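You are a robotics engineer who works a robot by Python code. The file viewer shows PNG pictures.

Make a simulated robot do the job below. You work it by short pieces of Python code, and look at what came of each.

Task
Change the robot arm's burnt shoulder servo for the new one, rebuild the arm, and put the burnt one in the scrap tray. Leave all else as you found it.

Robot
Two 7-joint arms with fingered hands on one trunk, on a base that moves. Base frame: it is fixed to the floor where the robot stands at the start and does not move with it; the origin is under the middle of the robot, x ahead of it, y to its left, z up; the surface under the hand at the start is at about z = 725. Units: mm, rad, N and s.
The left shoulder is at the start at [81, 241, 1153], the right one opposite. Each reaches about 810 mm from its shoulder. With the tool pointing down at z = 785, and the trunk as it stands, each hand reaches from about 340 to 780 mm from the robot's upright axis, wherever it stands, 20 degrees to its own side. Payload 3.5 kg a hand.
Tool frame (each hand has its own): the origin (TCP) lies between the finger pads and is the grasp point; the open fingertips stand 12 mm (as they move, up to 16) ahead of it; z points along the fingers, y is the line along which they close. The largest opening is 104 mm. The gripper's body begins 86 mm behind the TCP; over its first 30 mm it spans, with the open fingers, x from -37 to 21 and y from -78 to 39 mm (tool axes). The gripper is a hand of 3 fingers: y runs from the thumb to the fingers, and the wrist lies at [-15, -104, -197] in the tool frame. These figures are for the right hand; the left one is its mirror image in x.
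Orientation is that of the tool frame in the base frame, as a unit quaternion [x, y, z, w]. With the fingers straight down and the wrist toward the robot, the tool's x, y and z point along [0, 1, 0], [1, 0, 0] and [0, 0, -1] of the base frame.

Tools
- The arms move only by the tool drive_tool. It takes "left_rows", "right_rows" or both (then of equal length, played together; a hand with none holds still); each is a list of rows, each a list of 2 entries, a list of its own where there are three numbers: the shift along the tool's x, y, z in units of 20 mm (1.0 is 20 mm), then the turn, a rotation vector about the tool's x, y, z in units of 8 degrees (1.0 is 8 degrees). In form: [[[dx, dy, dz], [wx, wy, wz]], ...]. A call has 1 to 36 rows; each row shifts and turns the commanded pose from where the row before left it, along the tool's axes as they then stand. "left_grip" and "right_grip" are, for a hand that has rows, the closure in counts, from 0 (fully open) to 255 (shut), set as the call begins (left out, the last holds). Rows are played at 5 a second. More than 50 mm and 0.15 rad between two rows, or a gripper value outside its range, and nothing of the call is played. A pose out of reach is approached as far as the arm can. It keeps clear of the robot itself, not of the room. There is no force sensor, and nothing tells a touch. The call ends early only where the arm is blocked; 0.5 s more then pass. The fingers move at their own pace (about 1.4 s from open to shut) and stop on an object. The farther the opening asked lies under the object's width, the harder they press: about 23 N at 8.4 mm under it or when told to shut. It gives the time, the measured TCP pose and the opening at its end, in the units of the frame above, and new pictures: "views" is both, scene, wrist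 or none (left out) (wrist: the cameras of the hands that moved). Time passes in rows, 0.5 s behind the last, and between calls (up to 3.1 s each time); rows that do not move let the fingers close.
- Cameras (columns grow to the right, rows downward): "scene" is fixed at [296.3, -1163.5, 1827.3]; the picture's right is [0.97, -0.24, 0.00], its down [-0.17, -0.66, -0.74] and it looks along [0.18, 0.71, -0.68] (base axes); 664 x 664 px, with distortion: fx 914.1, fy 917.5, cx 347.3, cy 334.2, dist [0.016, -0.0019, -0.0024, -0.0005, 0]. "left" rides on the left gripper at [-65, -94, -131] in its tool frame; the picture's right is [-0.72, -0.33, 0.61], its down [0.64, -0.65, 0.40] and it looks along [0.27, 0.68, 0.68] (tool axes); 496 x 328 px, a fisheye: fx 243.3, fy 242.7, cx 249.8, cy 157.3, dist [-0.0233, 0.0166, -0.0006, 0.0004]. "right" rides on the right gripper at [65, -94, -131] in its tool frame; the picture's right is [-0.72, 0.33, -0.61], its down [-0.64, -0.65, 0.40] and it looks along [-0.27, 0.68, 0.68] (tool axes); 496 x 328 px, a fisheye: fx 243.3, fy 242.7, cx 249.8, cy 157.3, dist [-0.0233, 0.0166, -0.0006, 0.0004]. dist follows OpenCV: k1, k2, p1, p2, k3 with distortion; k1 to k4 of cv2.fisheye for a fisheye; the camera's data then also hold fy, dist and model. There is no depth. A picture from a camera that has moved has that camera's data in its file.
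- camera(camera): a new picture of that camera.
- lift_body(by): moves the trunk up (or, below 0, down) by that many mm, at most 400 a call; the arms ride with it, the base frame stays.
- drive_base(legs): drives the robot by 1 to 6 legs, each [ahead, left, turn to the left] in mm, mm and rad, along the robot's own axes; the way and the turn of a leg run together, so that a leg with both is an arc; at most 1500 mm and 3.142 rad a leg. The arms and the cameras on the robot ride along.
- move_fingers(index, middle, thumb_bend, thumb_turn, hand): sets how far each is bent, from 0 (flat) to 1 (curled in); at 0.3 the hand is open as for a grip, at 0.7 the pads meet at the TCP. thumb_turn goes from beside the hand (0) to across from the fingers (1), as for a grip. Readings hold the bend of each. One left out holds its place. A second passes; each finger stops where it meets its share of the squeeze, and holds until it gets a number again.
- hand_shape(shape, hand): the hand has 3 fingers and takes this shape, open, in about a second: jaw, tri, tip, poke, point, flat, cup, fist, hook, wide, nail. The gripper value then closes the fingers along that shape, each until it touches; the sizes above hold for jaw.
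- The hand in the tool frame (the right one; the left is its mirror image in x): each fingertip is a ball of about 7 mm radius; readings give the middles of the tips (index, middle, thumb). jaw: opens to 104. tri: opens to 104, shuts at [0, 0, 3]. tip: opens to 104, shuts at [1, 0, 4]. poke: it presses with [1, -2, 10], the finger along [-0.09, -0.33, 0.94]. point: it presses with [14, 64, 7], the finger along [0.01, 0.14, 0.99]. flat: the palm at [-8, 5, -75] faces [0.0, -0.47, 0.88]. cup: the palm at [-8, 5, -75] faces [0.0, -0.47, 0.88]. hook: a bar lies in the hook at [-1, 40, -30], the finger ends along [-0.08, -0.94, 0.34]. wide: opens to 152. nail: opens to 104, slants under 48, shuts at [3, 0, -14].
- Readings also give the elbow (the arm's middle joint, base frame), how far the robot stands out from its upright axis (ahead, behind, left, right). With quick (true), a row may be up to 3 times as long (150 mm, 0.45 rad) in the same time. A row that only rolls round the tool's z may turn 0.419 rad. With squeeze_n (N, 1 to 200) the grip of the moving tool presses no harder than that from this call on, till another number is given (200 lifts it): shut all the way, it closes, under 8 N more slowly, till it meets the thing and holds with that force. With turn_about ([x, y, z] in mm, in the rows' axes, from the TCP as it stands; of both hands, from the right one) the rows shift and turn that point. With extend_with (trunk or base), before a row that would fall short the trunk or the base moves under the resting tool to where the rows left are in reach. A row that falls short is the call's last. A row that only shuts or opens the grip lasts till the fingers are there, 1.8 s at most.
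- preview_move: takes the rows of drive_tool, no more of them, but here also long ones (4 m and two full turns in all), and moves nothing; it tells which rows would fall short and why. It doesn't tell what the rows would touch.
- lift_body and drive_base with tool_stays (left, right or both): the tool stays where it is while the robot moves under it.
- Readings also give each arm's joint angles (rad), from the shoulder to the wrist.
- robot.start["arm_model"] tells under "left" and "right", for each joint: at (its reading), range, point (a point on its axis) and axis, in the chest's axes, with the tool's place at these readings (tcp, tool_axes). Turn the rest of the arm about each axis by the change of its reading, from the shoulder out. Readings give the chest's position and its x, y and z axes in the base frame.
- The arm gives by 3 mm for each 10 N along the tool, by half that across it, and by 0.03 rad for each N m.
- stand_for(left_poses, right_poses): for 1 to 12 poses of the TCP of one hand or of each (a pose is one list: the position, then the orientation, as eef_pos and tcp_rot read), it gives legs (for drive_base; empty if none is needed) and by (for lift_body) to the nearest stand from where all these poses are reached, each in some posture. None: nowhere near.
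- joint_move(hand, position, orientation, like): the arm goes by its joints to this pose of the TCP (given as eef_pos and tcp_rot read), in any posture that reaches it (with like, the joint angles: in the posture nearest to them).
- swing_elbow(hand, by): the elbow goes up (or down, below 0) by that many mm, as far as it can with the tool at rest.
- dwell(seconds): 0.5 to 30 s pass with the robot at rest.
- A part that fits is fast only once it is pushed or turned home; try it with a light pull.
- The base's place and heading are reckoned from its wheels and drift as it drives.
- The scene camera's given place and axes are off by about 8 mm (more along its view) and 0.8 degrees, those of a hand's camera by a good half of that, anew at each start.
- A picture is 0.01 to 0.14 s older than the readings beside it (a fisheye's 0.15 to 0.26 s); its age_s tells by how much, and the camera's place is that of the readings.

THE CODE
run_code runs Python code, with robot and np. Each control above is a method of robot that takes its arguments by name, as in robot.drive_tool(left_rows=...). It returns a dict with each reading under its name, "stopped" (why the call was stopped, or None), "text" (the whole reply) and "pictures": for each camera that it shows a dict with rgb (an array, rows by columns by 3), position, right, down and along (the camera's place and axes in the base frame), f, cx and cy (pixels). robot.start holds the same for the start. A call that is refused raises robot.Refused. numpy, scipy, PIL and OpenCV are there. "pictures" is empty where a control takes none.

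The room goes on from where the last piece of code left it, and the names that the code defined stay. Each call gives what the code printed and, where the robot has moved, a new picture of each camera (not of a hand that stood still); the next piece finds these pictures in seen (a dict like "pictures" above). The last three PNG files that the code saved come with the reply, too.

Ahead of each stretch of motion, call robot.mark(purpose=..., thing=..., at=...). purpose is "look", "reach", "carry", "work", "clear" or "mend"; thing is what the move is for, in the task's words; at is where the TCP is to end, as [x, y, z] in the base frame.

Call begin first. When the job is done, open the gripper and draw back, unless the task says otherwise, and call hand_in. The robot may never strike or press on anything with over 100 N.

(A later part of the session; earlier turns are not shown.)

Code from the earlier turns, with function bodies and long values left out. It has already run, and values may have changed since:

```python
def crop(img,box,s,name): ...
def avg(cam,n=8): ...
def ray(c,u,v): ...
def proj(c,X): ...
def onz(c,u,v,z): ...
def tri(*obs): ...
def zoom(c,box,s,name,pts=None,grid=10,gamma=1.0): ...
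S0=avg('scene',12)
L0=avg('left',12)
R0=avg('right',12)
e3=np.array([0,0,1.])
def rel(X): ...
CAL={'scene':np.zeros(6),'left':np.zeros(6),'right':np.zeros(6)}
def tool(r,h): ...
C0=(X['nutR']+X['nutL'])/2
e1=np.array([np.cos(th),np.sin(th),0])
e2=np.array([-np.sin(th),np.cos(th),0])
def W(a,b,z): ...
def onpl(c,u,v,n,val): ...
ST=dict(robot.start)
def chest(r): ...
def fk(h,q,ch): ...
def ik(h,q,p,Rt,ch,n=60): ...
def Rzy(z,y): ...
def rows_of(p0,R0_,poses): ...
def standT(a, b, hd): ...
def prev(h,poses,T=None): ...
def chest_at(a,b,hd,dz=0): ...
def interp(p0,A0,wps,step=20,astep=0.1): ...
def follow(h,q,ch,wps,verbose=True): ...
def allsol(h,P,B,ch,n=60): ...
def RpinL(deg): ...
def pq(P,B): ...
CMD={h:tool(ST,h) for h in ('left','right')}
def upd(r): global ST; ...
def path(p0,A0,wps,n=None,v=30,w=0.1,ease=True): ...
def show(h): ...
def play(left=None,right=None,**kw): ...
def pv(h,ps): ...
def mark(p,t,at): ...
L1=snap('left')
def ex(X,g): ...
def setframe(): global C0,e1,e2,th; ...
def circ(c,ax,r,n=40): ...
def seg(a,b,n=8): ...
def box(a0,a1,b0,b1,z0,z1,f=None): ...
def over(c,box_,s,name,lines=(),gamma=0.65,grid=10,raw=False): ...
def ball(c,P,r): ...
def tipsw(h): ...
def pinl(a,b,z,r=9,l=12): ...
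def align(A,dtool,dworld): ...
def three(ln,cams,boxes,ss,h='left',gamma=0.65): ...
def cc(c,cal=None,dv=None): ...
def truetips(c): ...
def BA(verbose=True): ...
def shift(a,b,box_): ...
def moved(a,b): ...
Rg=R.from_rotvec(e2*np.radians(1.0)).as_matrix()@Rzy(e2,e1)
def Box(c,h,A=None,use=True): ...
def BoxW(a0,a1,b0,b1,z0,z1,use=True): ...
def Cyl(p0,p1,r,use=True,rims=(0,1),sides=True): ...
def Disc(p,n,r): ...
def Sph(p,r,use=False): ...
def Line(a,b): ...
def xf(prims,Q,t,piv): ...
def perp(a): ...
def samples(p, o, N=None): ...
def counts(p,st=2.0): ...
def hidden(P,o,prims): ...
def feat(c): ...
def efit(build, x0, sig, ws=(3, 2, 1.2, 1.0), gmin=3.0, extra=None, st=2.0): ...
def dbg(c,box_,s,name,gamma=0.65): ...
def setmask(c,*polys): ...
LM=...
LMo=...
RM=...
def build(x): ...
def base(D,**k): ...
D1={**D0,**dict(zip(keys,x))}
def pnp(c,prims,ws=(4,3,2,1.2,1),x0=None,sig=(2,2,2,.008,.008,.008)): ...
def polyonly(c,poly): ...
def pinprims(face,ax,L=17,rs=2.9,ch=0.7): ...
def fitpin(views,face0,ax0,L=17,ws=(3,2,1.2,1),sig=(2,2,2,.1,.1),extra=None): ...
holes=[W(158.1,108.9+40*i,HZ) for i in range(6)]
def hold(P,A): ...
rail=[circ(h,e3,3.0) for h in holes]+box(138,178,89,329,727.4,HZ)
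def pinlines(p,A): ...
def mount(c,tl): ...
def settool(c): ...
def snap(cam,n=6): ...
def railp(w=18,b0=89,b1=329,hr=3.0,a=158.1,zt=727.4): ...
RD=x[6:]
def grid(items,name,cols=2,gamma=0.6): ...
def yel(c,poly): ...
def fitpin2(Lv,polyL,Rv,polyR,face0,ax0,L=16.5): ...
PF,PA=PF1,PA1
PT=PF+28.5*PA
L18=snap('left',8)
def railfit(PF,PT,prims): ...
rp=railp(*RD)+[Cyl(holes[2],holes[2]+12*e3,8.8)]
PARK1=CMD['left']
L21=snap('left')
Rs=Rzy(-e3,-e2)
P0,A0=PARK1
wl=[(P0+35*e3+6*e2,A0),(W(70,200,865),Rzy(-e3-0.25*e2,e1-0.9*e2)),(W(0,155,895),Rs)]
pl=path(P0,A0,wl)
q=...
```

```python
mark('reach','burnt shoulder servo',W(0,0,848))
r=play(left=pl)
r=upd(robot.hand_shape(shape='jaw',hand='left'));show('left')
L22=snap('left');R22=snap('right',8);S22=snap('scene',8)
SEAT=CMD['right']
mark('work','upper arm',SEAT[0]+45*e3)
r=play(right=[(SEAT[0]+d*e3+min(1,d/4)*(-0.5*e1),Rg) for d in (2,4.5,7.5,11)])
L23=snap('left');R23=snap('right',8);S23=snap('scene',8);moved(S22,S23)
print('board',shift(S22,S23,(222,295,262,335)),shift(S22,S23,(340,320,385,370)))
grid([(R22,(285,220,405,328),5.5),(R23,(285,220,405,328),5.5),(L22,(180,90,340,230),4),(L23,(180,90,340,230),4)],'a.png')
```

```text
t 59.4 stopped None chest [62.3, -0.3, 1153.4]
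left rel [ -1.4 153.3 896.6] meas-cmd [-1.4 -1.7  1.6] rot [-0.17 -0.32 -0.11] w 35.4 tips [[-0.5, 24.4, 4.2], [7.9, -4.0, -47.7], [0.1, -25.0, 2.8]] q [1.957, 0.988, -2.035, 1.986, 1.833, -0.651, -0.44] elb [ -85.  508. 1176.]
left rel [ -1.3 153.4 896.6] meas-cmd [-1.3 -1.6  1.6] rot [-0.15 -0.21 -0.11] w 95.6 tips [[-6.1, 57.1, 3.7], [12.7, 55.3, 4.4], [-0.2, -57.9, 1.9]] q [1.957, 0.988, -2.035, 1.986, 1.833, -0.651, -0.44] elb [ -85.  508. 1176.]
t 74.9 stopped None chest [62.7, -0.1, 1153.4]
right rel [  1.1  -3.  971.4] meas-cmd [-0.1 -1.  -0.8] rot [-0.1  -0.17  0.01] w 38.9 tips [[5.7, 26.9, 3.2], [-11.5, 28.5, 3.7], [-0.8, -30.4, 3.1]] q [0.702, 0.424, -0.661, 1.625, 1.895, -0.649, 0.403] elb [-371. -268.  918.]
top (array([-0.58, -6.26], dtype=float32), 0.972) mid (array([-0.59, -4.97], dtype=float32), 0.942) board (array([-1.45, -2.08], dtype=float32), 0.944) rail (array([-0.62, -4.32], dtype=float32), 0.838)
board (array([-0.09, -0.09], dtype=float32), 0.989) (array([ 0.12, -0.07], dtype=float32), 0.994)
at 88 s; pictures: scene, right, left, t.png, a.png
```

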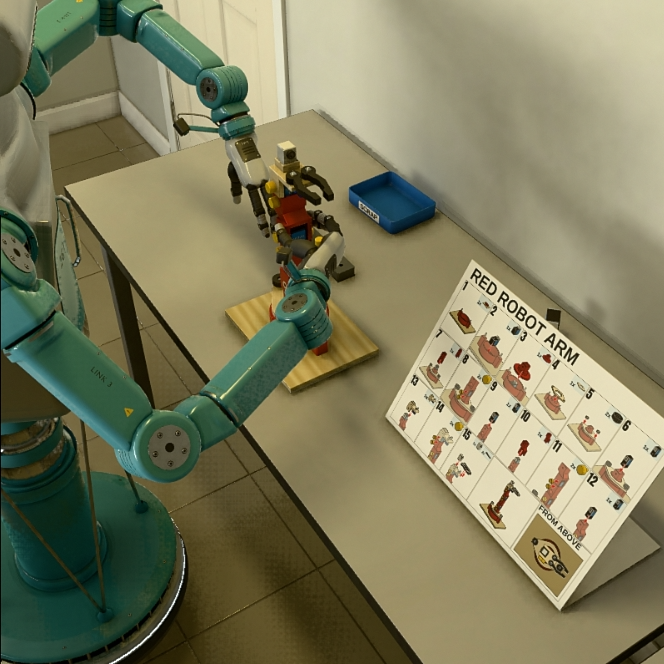

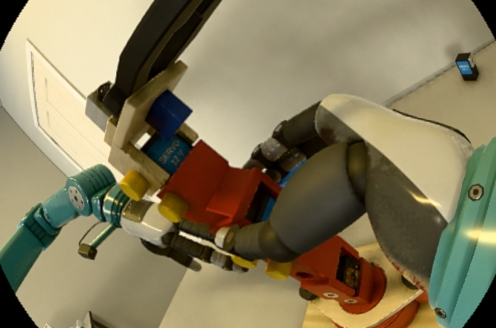

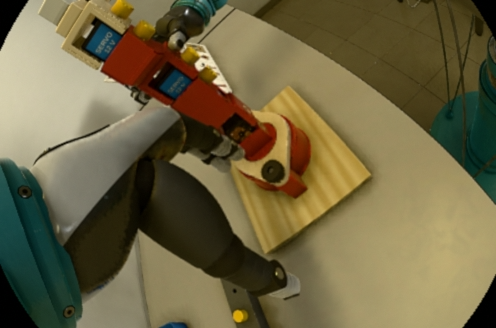

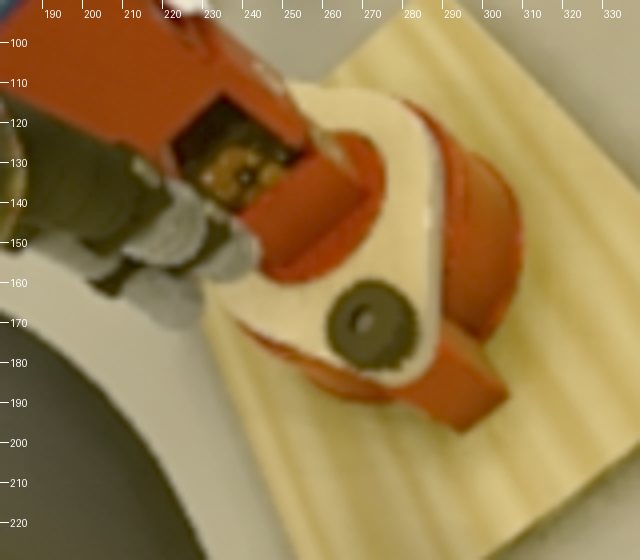

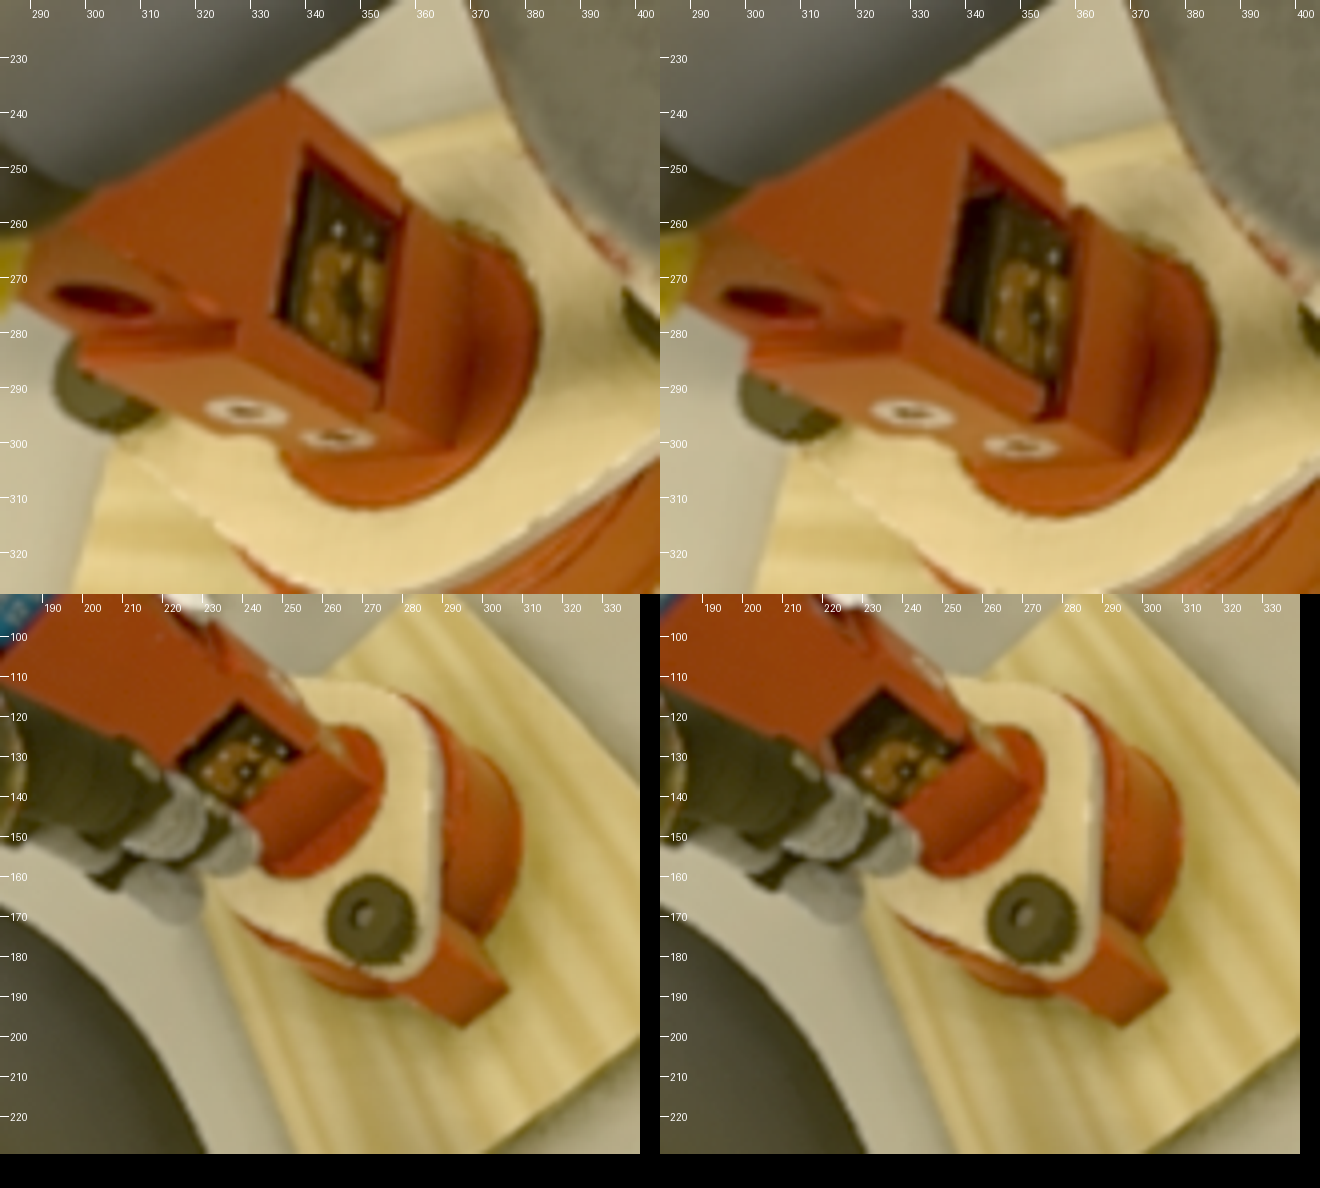

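```python
P0,A0=CMD['right']
HOLD=W(-60,-260,1012)
pr=[(P0+d*e3,Rg) for d in (6,13,21,30,38)]+path(P0+38*e3,Rg,[(W(-8,-50,1020),Rg),(HOLD,Rg)],n=14)
pl=[CMD['left']]*10+path(*CMD['left'],[(W(0,0,880),Rs)],n=11)
pv('right',pr);pv('left',pl)
mark('carry','upper arm',HOLD)
r=play(left=pl,right=pr,left_grip=120)
L24=snap('left',3);S24=snap('scene',4);R24=snap('right',2)
zoom(L24,(200,130,350,280),7,'a.png',gamma=0.6);zoom(S24,(255,235,340,335),11,'b.png',gamma=0.6)
```

```text
every row is in reach
right fingertips at the last pose, as now bent (base frame): [[562.0, -229.0, 1018.0], [562.0, -229.0, 1001.0], [508.0, -248.0, 1013.0]]
every row is in reach
left fingertips at the last pose, as now bent (base frame): [[523.0, -33.0, 878.0], [540.0, -27.0, 877.0], [491.0, 82.0, 880.0]]
t 95.7 stopped None chest [61.9, -0.6, 1156.9]
left rel [  0.1  -1.  879.9] meas-cmd [ 0.1 -1.  -0.1] rot [ 0.11 -0.02 -0.22] w 54.4 tips [[-5.9, 34.7, 4.8], [10.2, 33.6, 4.6], [-0.4, -35.0, 3.0]] q [1.862, 0.478, -1.977, 1.67, 1.747, -0.571, -0.157] elb [ -37.  364. 1172.]
right rel [ -60.3 -262.3 1011.6] meas-cmd [-0.3 -2.3 -0.4] rot [-0.12 -0.28 -0.11] w 39.1 tips [[5.7, 26.9, 3.2], [-11.0, 28.0, 3.8], [-0.1, -30.1, 3.0]] q [0.724, 0.757, -0.279, 1.29, 2.304, -1.253, 0.18] elb [-422. -354.  976.]
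at 96 s; pictures: scene, right, left, a.png, b.png
```

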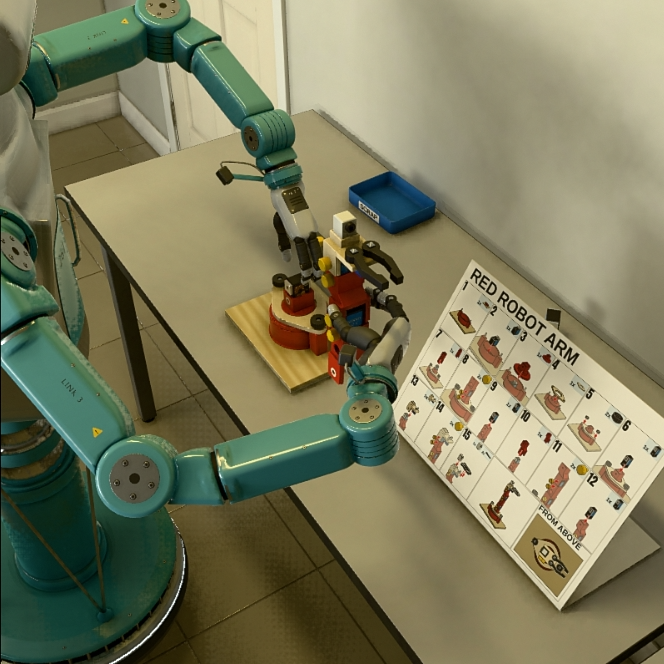

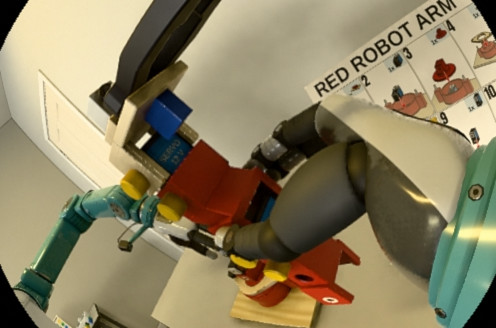

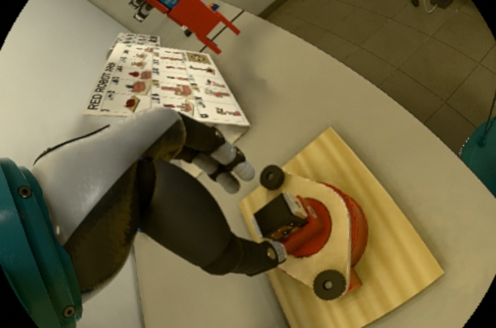

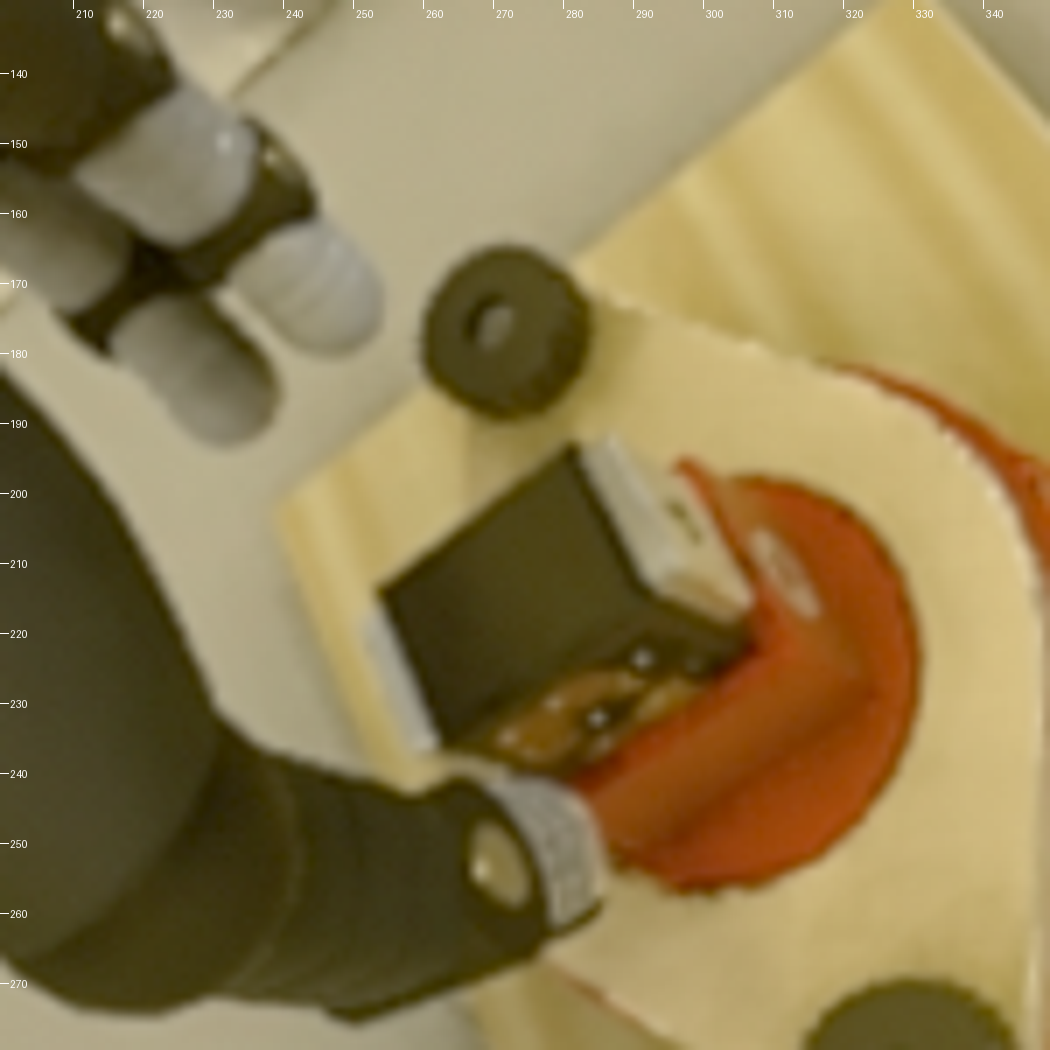

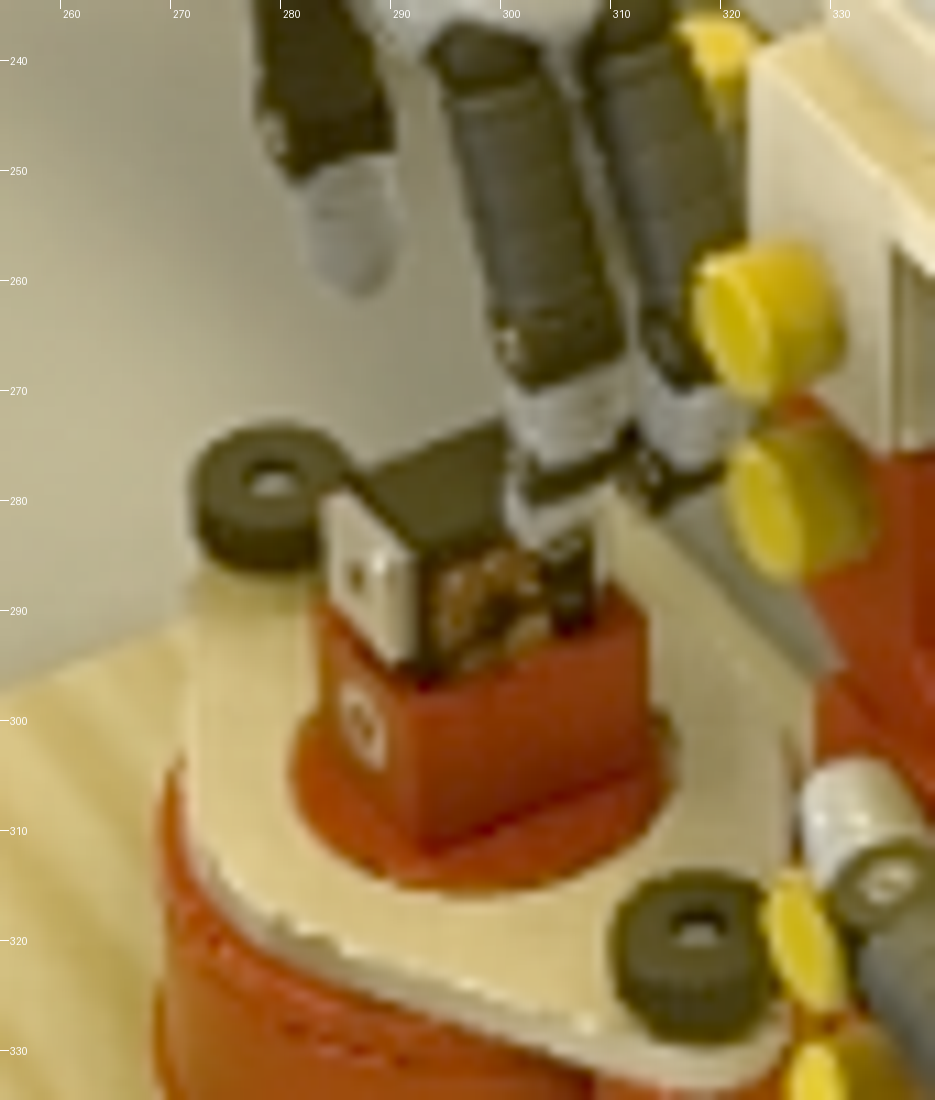

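```python
LMj=[(0,150),(45,140),(130,108),(175,102),(225,128),(248,155),(258,175),(250,184),(241,194),(228,197),(205,190),(232,232),(270,238),(287,243),(288,262),(250,278),(205,277),(140,232),(115,285),(82,305),(80,328),(0,328)]
setmask(L24,LMj)
b0=base(D1,p1=False,p2=False,fork=False)+[Disc(W(-D1['sa'],0,D1['p1z']),-e1,7)]
pnp(L24,b0)
def servo(cx,cy,zt,ha,hb,hh=48,hp=2.0,Q=np.eye(3),pw=1.0,pt=1.0):
    c=W(cx,cy,zt);A=Q@np.c_[e1,e2,e3]
    P=[Box(c-A[:,2]*hh/2,[ha,hb,hh/2],A)]
    for sg in (-1,1): P.append(Box(c+A@[sg*(ha+hp/2),0,-pt-12],[hp/2,hb-pw,12],A))
    return P
Sm=dict(S24);setmask(Sm,[(299,240),(340,240),(340,300),(312,286),(299,285)],[(312,300),(345,300),(345,400),(322,360),(326,320)])
def b(x):
    pr=b0+servo(*x[:5],hp=x[5],pw=x[6],pt=x[7]);sc=xf(pr,np.eye(3),x[8]*e1+x[9]*e2,C0)
    return [(L24,cc(L24),pr),(Sm,cc(Sm),sc)]
x,sd=efit(b,[0,0,853,13.5,12,2.0,1,1,-1,1],[.5,.5,3,2,2,1,1,1,2,2],ws=(4,3,2,1.5,1,1),st=1.2);print(x,sd);SV=x
dbg(L24,(240,175,340,265),11,'a.png',gamma=0.6);dbg(Sm,(270,262,325,320),18,'b.png',gamma=0.6)
print([rel(t) for t in truetips(L24)])
```

```text
left n 320 mad 0.20; 
dv [-2.903  2.599  1.941  0.004 -0.002  0.001] sd [0.208 0.16  0.242 0.002 0.002 0.001] true [ -0.7   2.9 881.6]
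left n 588 mad 0.20; scene n 583 mad 0.21; 
[ -0.522   0.814 853.061  15.651  12.804  -0.007   2.903  -0.936  -0.364   0.509] [0.164 0.127 0.241 0.085 0.122 0.102 0.28  0.4   0.098 0.148]
[array([ -6.7, -31.8, 876.7]), array([  9.4, -30.7, 876.9]), array([ -1.1,  37.9, 878.8])]
at 96 s; pictures: a.png, b.png
```

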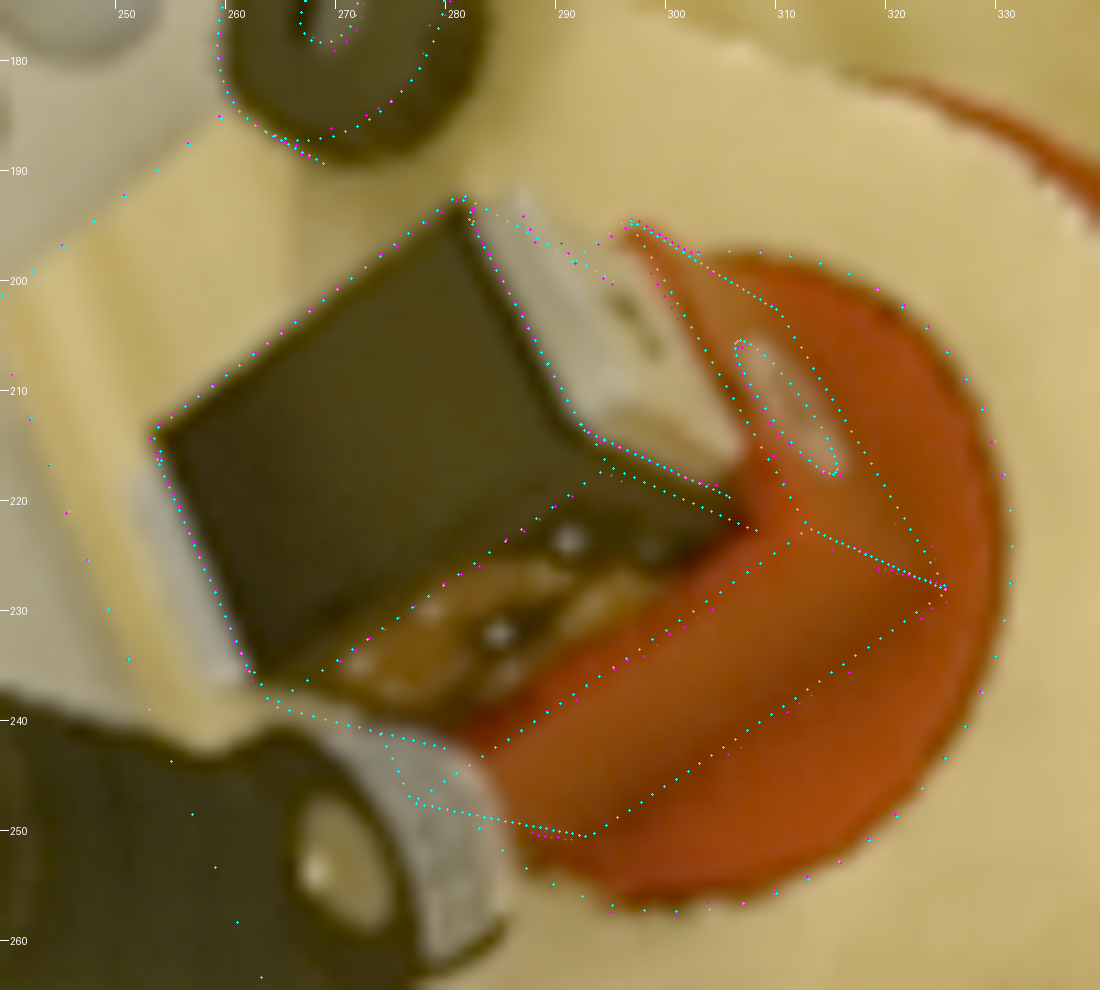

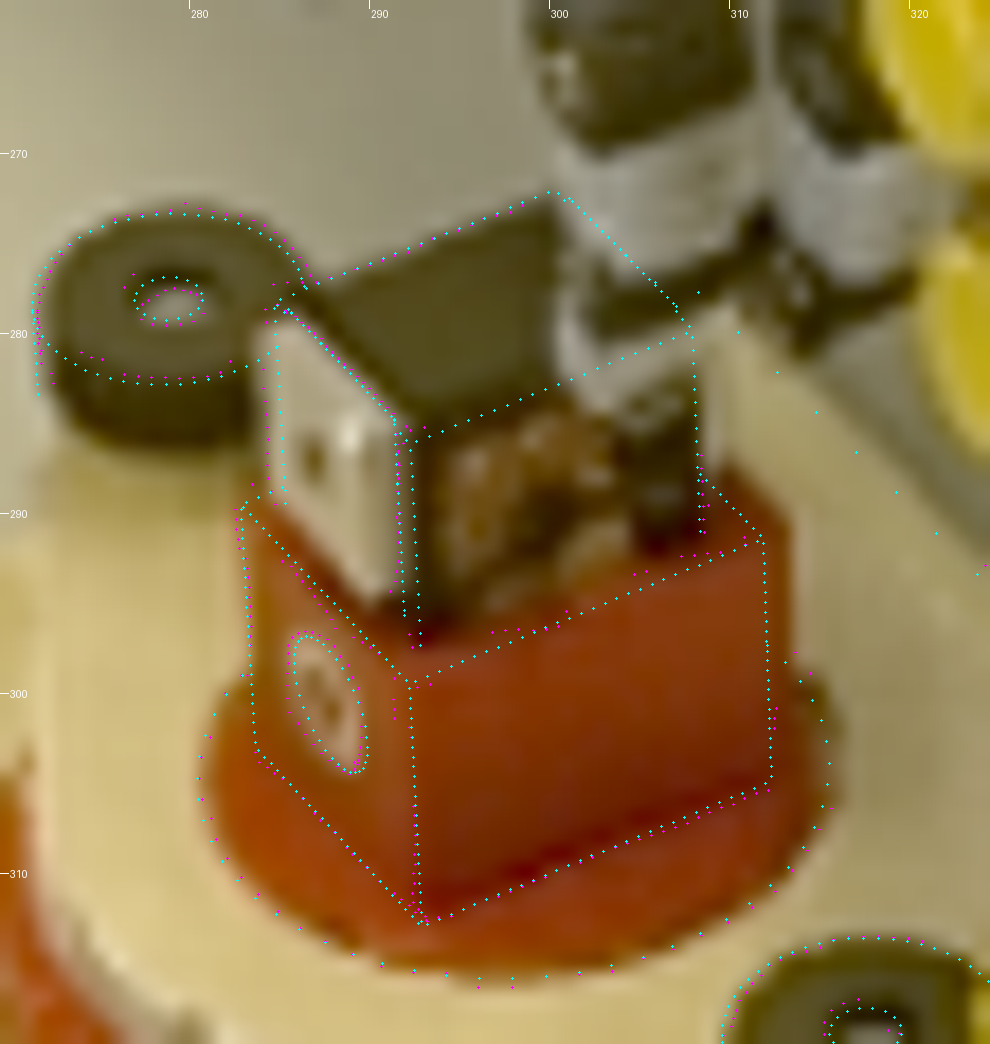

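```python
p,A=cc(L24)['true'];rayd=(p-cc(L24)['position']);rayd/=np.linalg.norm(rayd)
msh=SV[8]*e1+SV[9]*e2
L_=[(ball(S24,t+msh,7),(255,255,0)) for t in truetips(L24)]+[(ball(S24,t+msh+3*rayd,7),(0,255,255)) for t in truetips(L24)]
over(S24,(270,240,325,295),20,'a.png',L_)
over(L24,(215,150,300,275),9,'b.png',[ball(L24,t,7) for t in truetips(L24)])
setmask(R24,RM)
over(R24,(170,205,300,328),9,'c.png',[(ball(R24,t+msh,7),(255,255,0)) for t in truetips(L24)]+box(-15.5,15.5,-12,12,828,853)+[circ(W(0,-66,811.2),e3,13.5),circ(W(0,66,811.2),e3,13.5)])
```

```text
at 96 s; pictures: a.png, b.png, c.png
```

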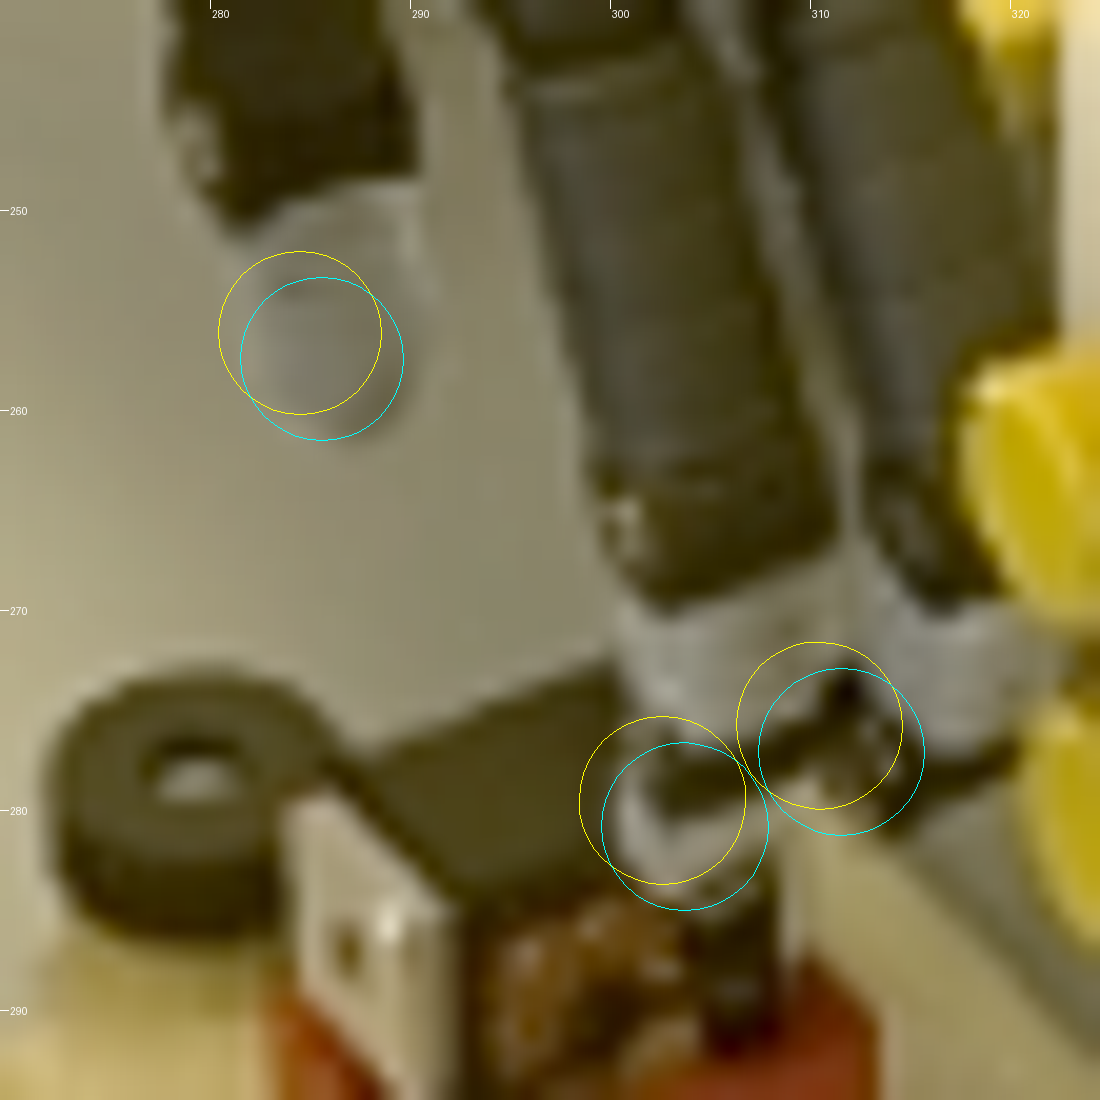

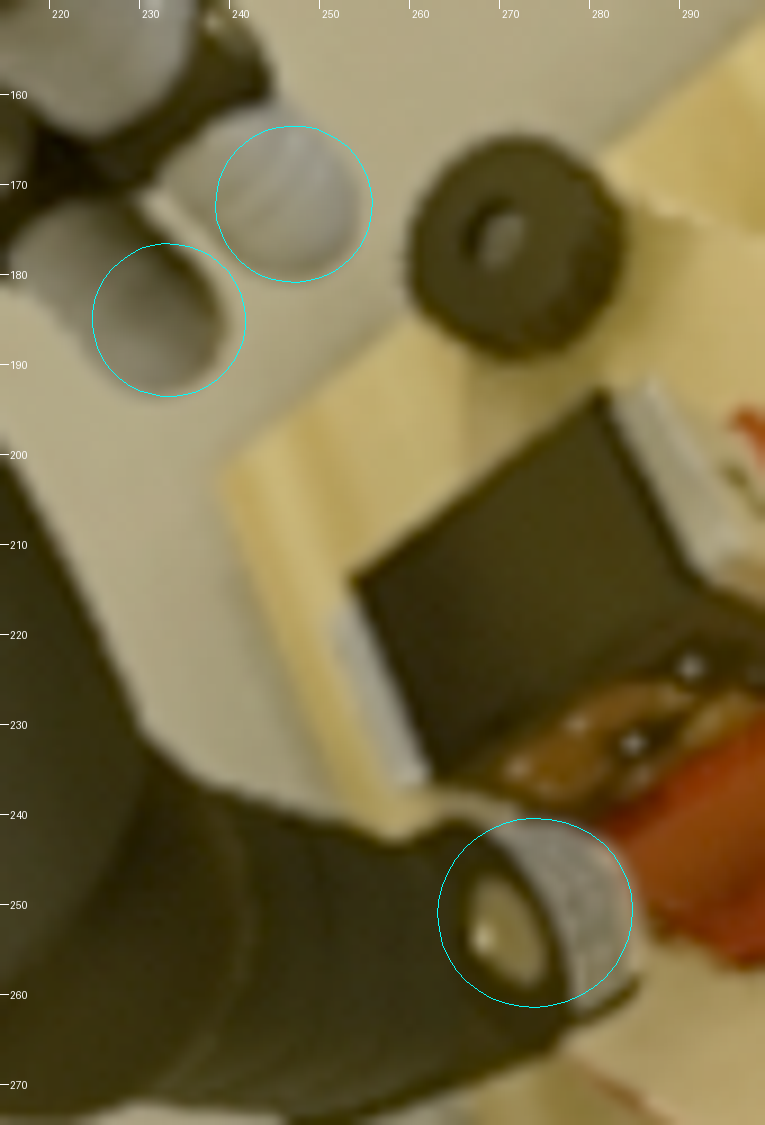

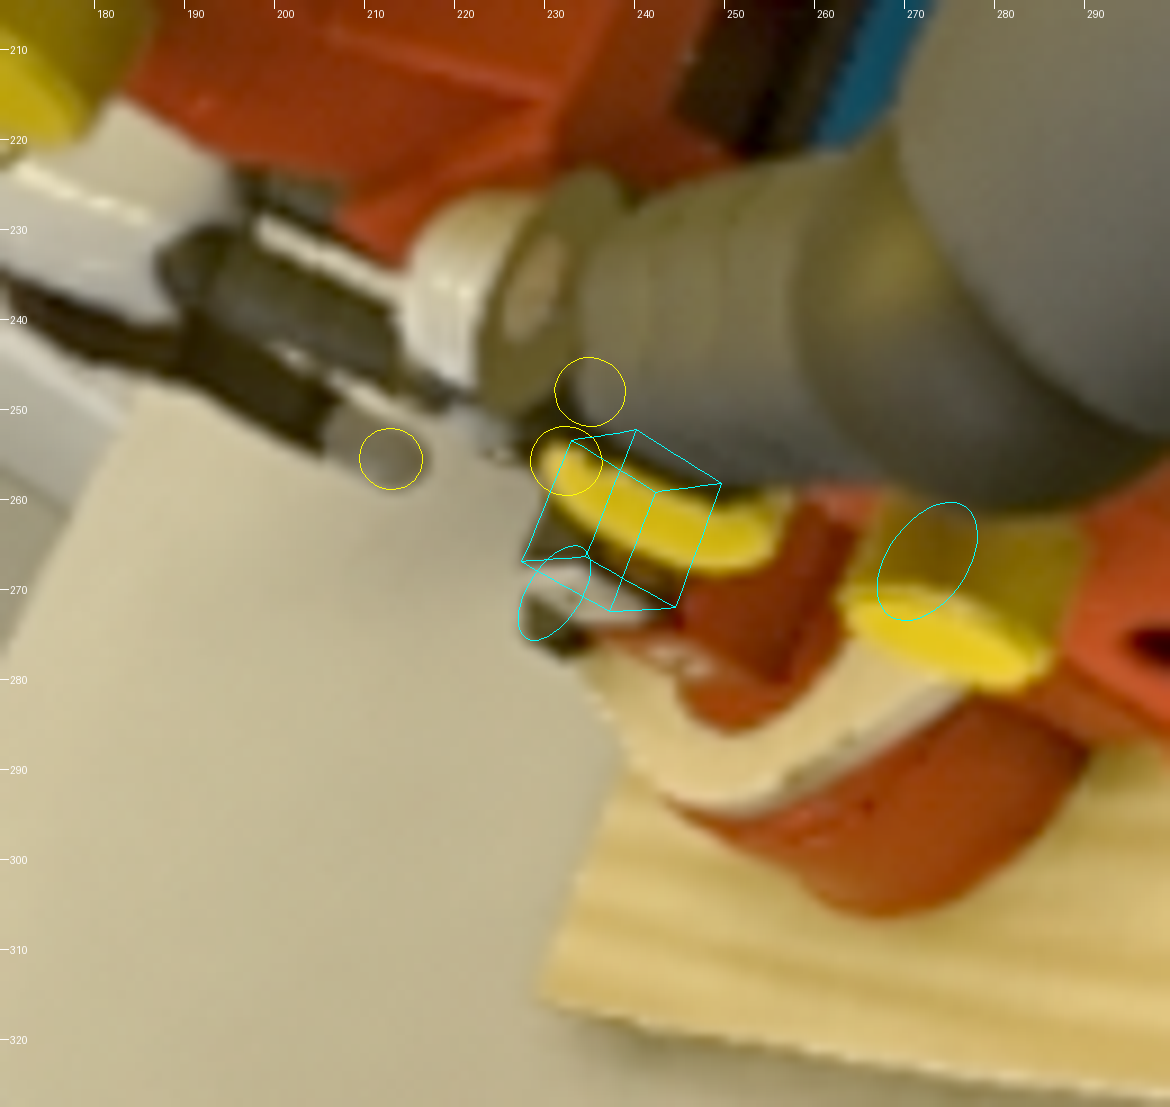

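```python
CAL['left'][:3]-=3.3*np.array([0.02,0.2,0.98])
P0,A0=CMD['left'];GS=P0-1.6*e1-0.5*e2-33*e3
mark('reach','burnt shoulder servo',GS)
r=play(left=path(P0,A0,[(GS,Rs)],v=12),left_grip=150)
r=play(left=[(GS,Rs)]*3,left_grip=255,squeeze_n=14)
L25=snap('left',3);S25=snap('scene',3)
mark('work','burnt shoulder servo',GS+40*e3)
r=play(left=[(GS+d*e3,Rs) for d in (2,5,9,14)])
L26=snap('left',3);S26=snap('scene',3)
print('board',shift(S24,S26,(222,295,262,335)))
grid([(L25,(210,150,340,280),5),(L26,(210,150,340,280),5),(S25,(265,255,335,325),9),(S26,(265,255,335,325),9)],'a.png')
```

```text
t 96.9 stopped None chest [61.1, 0.2, 1159.2]
left rel [ -0.9  -1.1 847.4] meas-cmd [ 0.7 -0.6  0.4] rot [ 0.11 -0.02 -0.22] w 42.3 tips [[-5.4, 27.8, 3.6], [10.7, 27.8, 4.4], [0.4, -28.6, 2.6]] q [1.801, 0.454, -2.019, 1.637, 1.702, -0.504, -0.155] elb [ -37.  355. 1157.]
t 98.9 stopped None chest [61.0, 0.2, 1159.2]
left rel [ -1.   -1.1 847.6] meas-cmd [ 0.6 -0.6  0.6] rot [-0.02 -0.11 -0.22] w 19.3 tips [[-5.4, 15.9, 4.6], [10.6, 14.5, 4.0], [-0.7, -18.7, 3.6]] q [1.803, 0.454, -2.019, 1.637, 1.702, -0.504, -0.155] elb [ -38.  353. 1157.]
t 100.2 stopped None chest [61.1, 0.2, 1159.2]
left rel [ -0.9  -1.  861.7] meas-cmd [ 0.7 -0.5  0.7] rot [-0.02 -0.11 -0.22] w 18.9 tips [[-5.4, 15.9, 4.6], [10.6, 14.5, 4.0], [-0.5, -18.7, 2.9]] q [1.826, 0.464, -2.004, 1.656, 1.712, -0.531, -0.15] elb [ -34.  356. 1164.]
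board (array([0.03, 0.01], dtype=float32), 0.998)
at 100 s; pictures: scene, left, t.png, a.png
```

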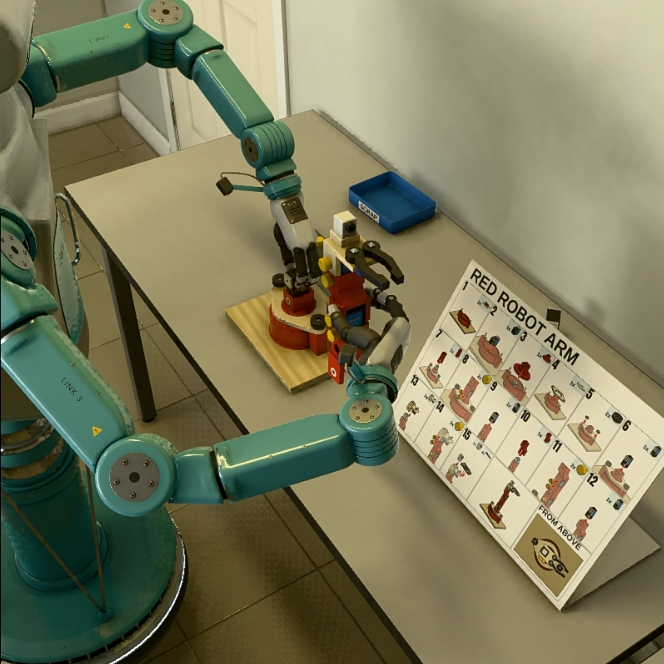

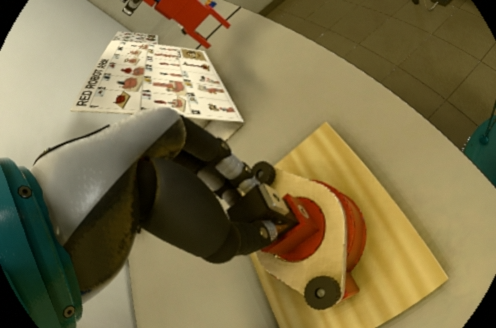

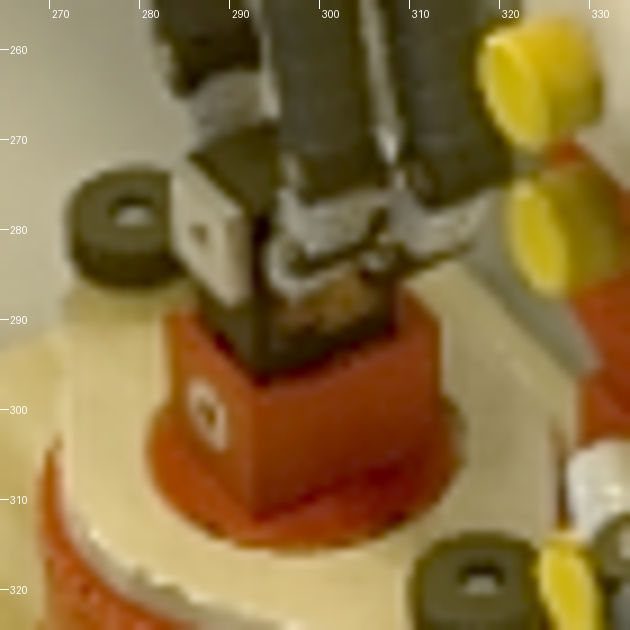

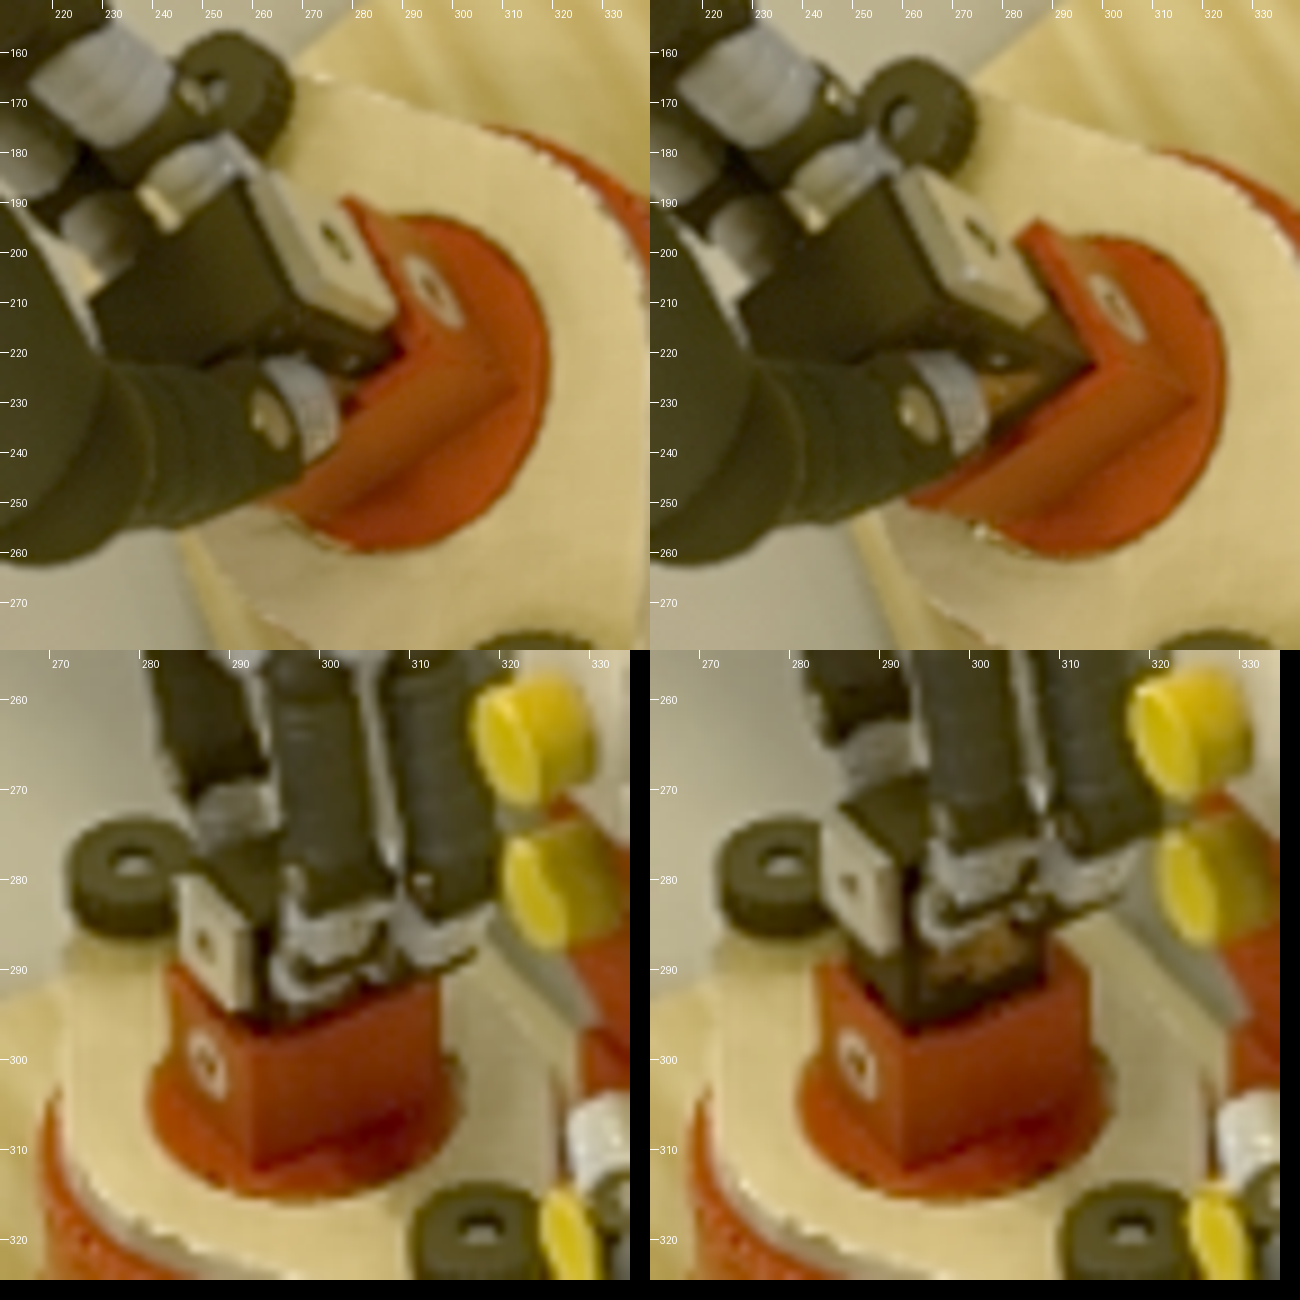

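```python
r=play(left=[(GS+d*e3,Rs) for d in (20,27,33,37)])
L27=snap('left',4);S27=snap('scene',4)
grid([(L27,(210,150,340,280),5),(S27,(265,250,335,322),9)],'a.png')
grid([(L18,(395,55,435,95),12),(R22,(445,45,485,85),12),(L1,(238,198,278,238),12),(S0,(533,297,573,337),12),(L0,(352,72,392,112),12),(R0,(153,110,193,150),12)],'b.png',cols=3)
```

```text
t 101.6 stopped None chest [60.7, -1.0, 1157.8]
left rel [ -1.   -0.1 883.8] meas-cmd [ 0.6  0.4 -0.2] rot [-0.02 -0.11 -0.22] w 18.7 tips [[-5.4, 15.9, 4.6], [10.6, 14.5, 4.0], [0.1, -18.5, 3.2]] q [1.873, 0.475, -1.991, 1.677, 1.752, -0.56, -0.152] elb [ -39.  362. 1178.]
at 102 s; pictures: scene, left, a.png, t.png, b.png
```

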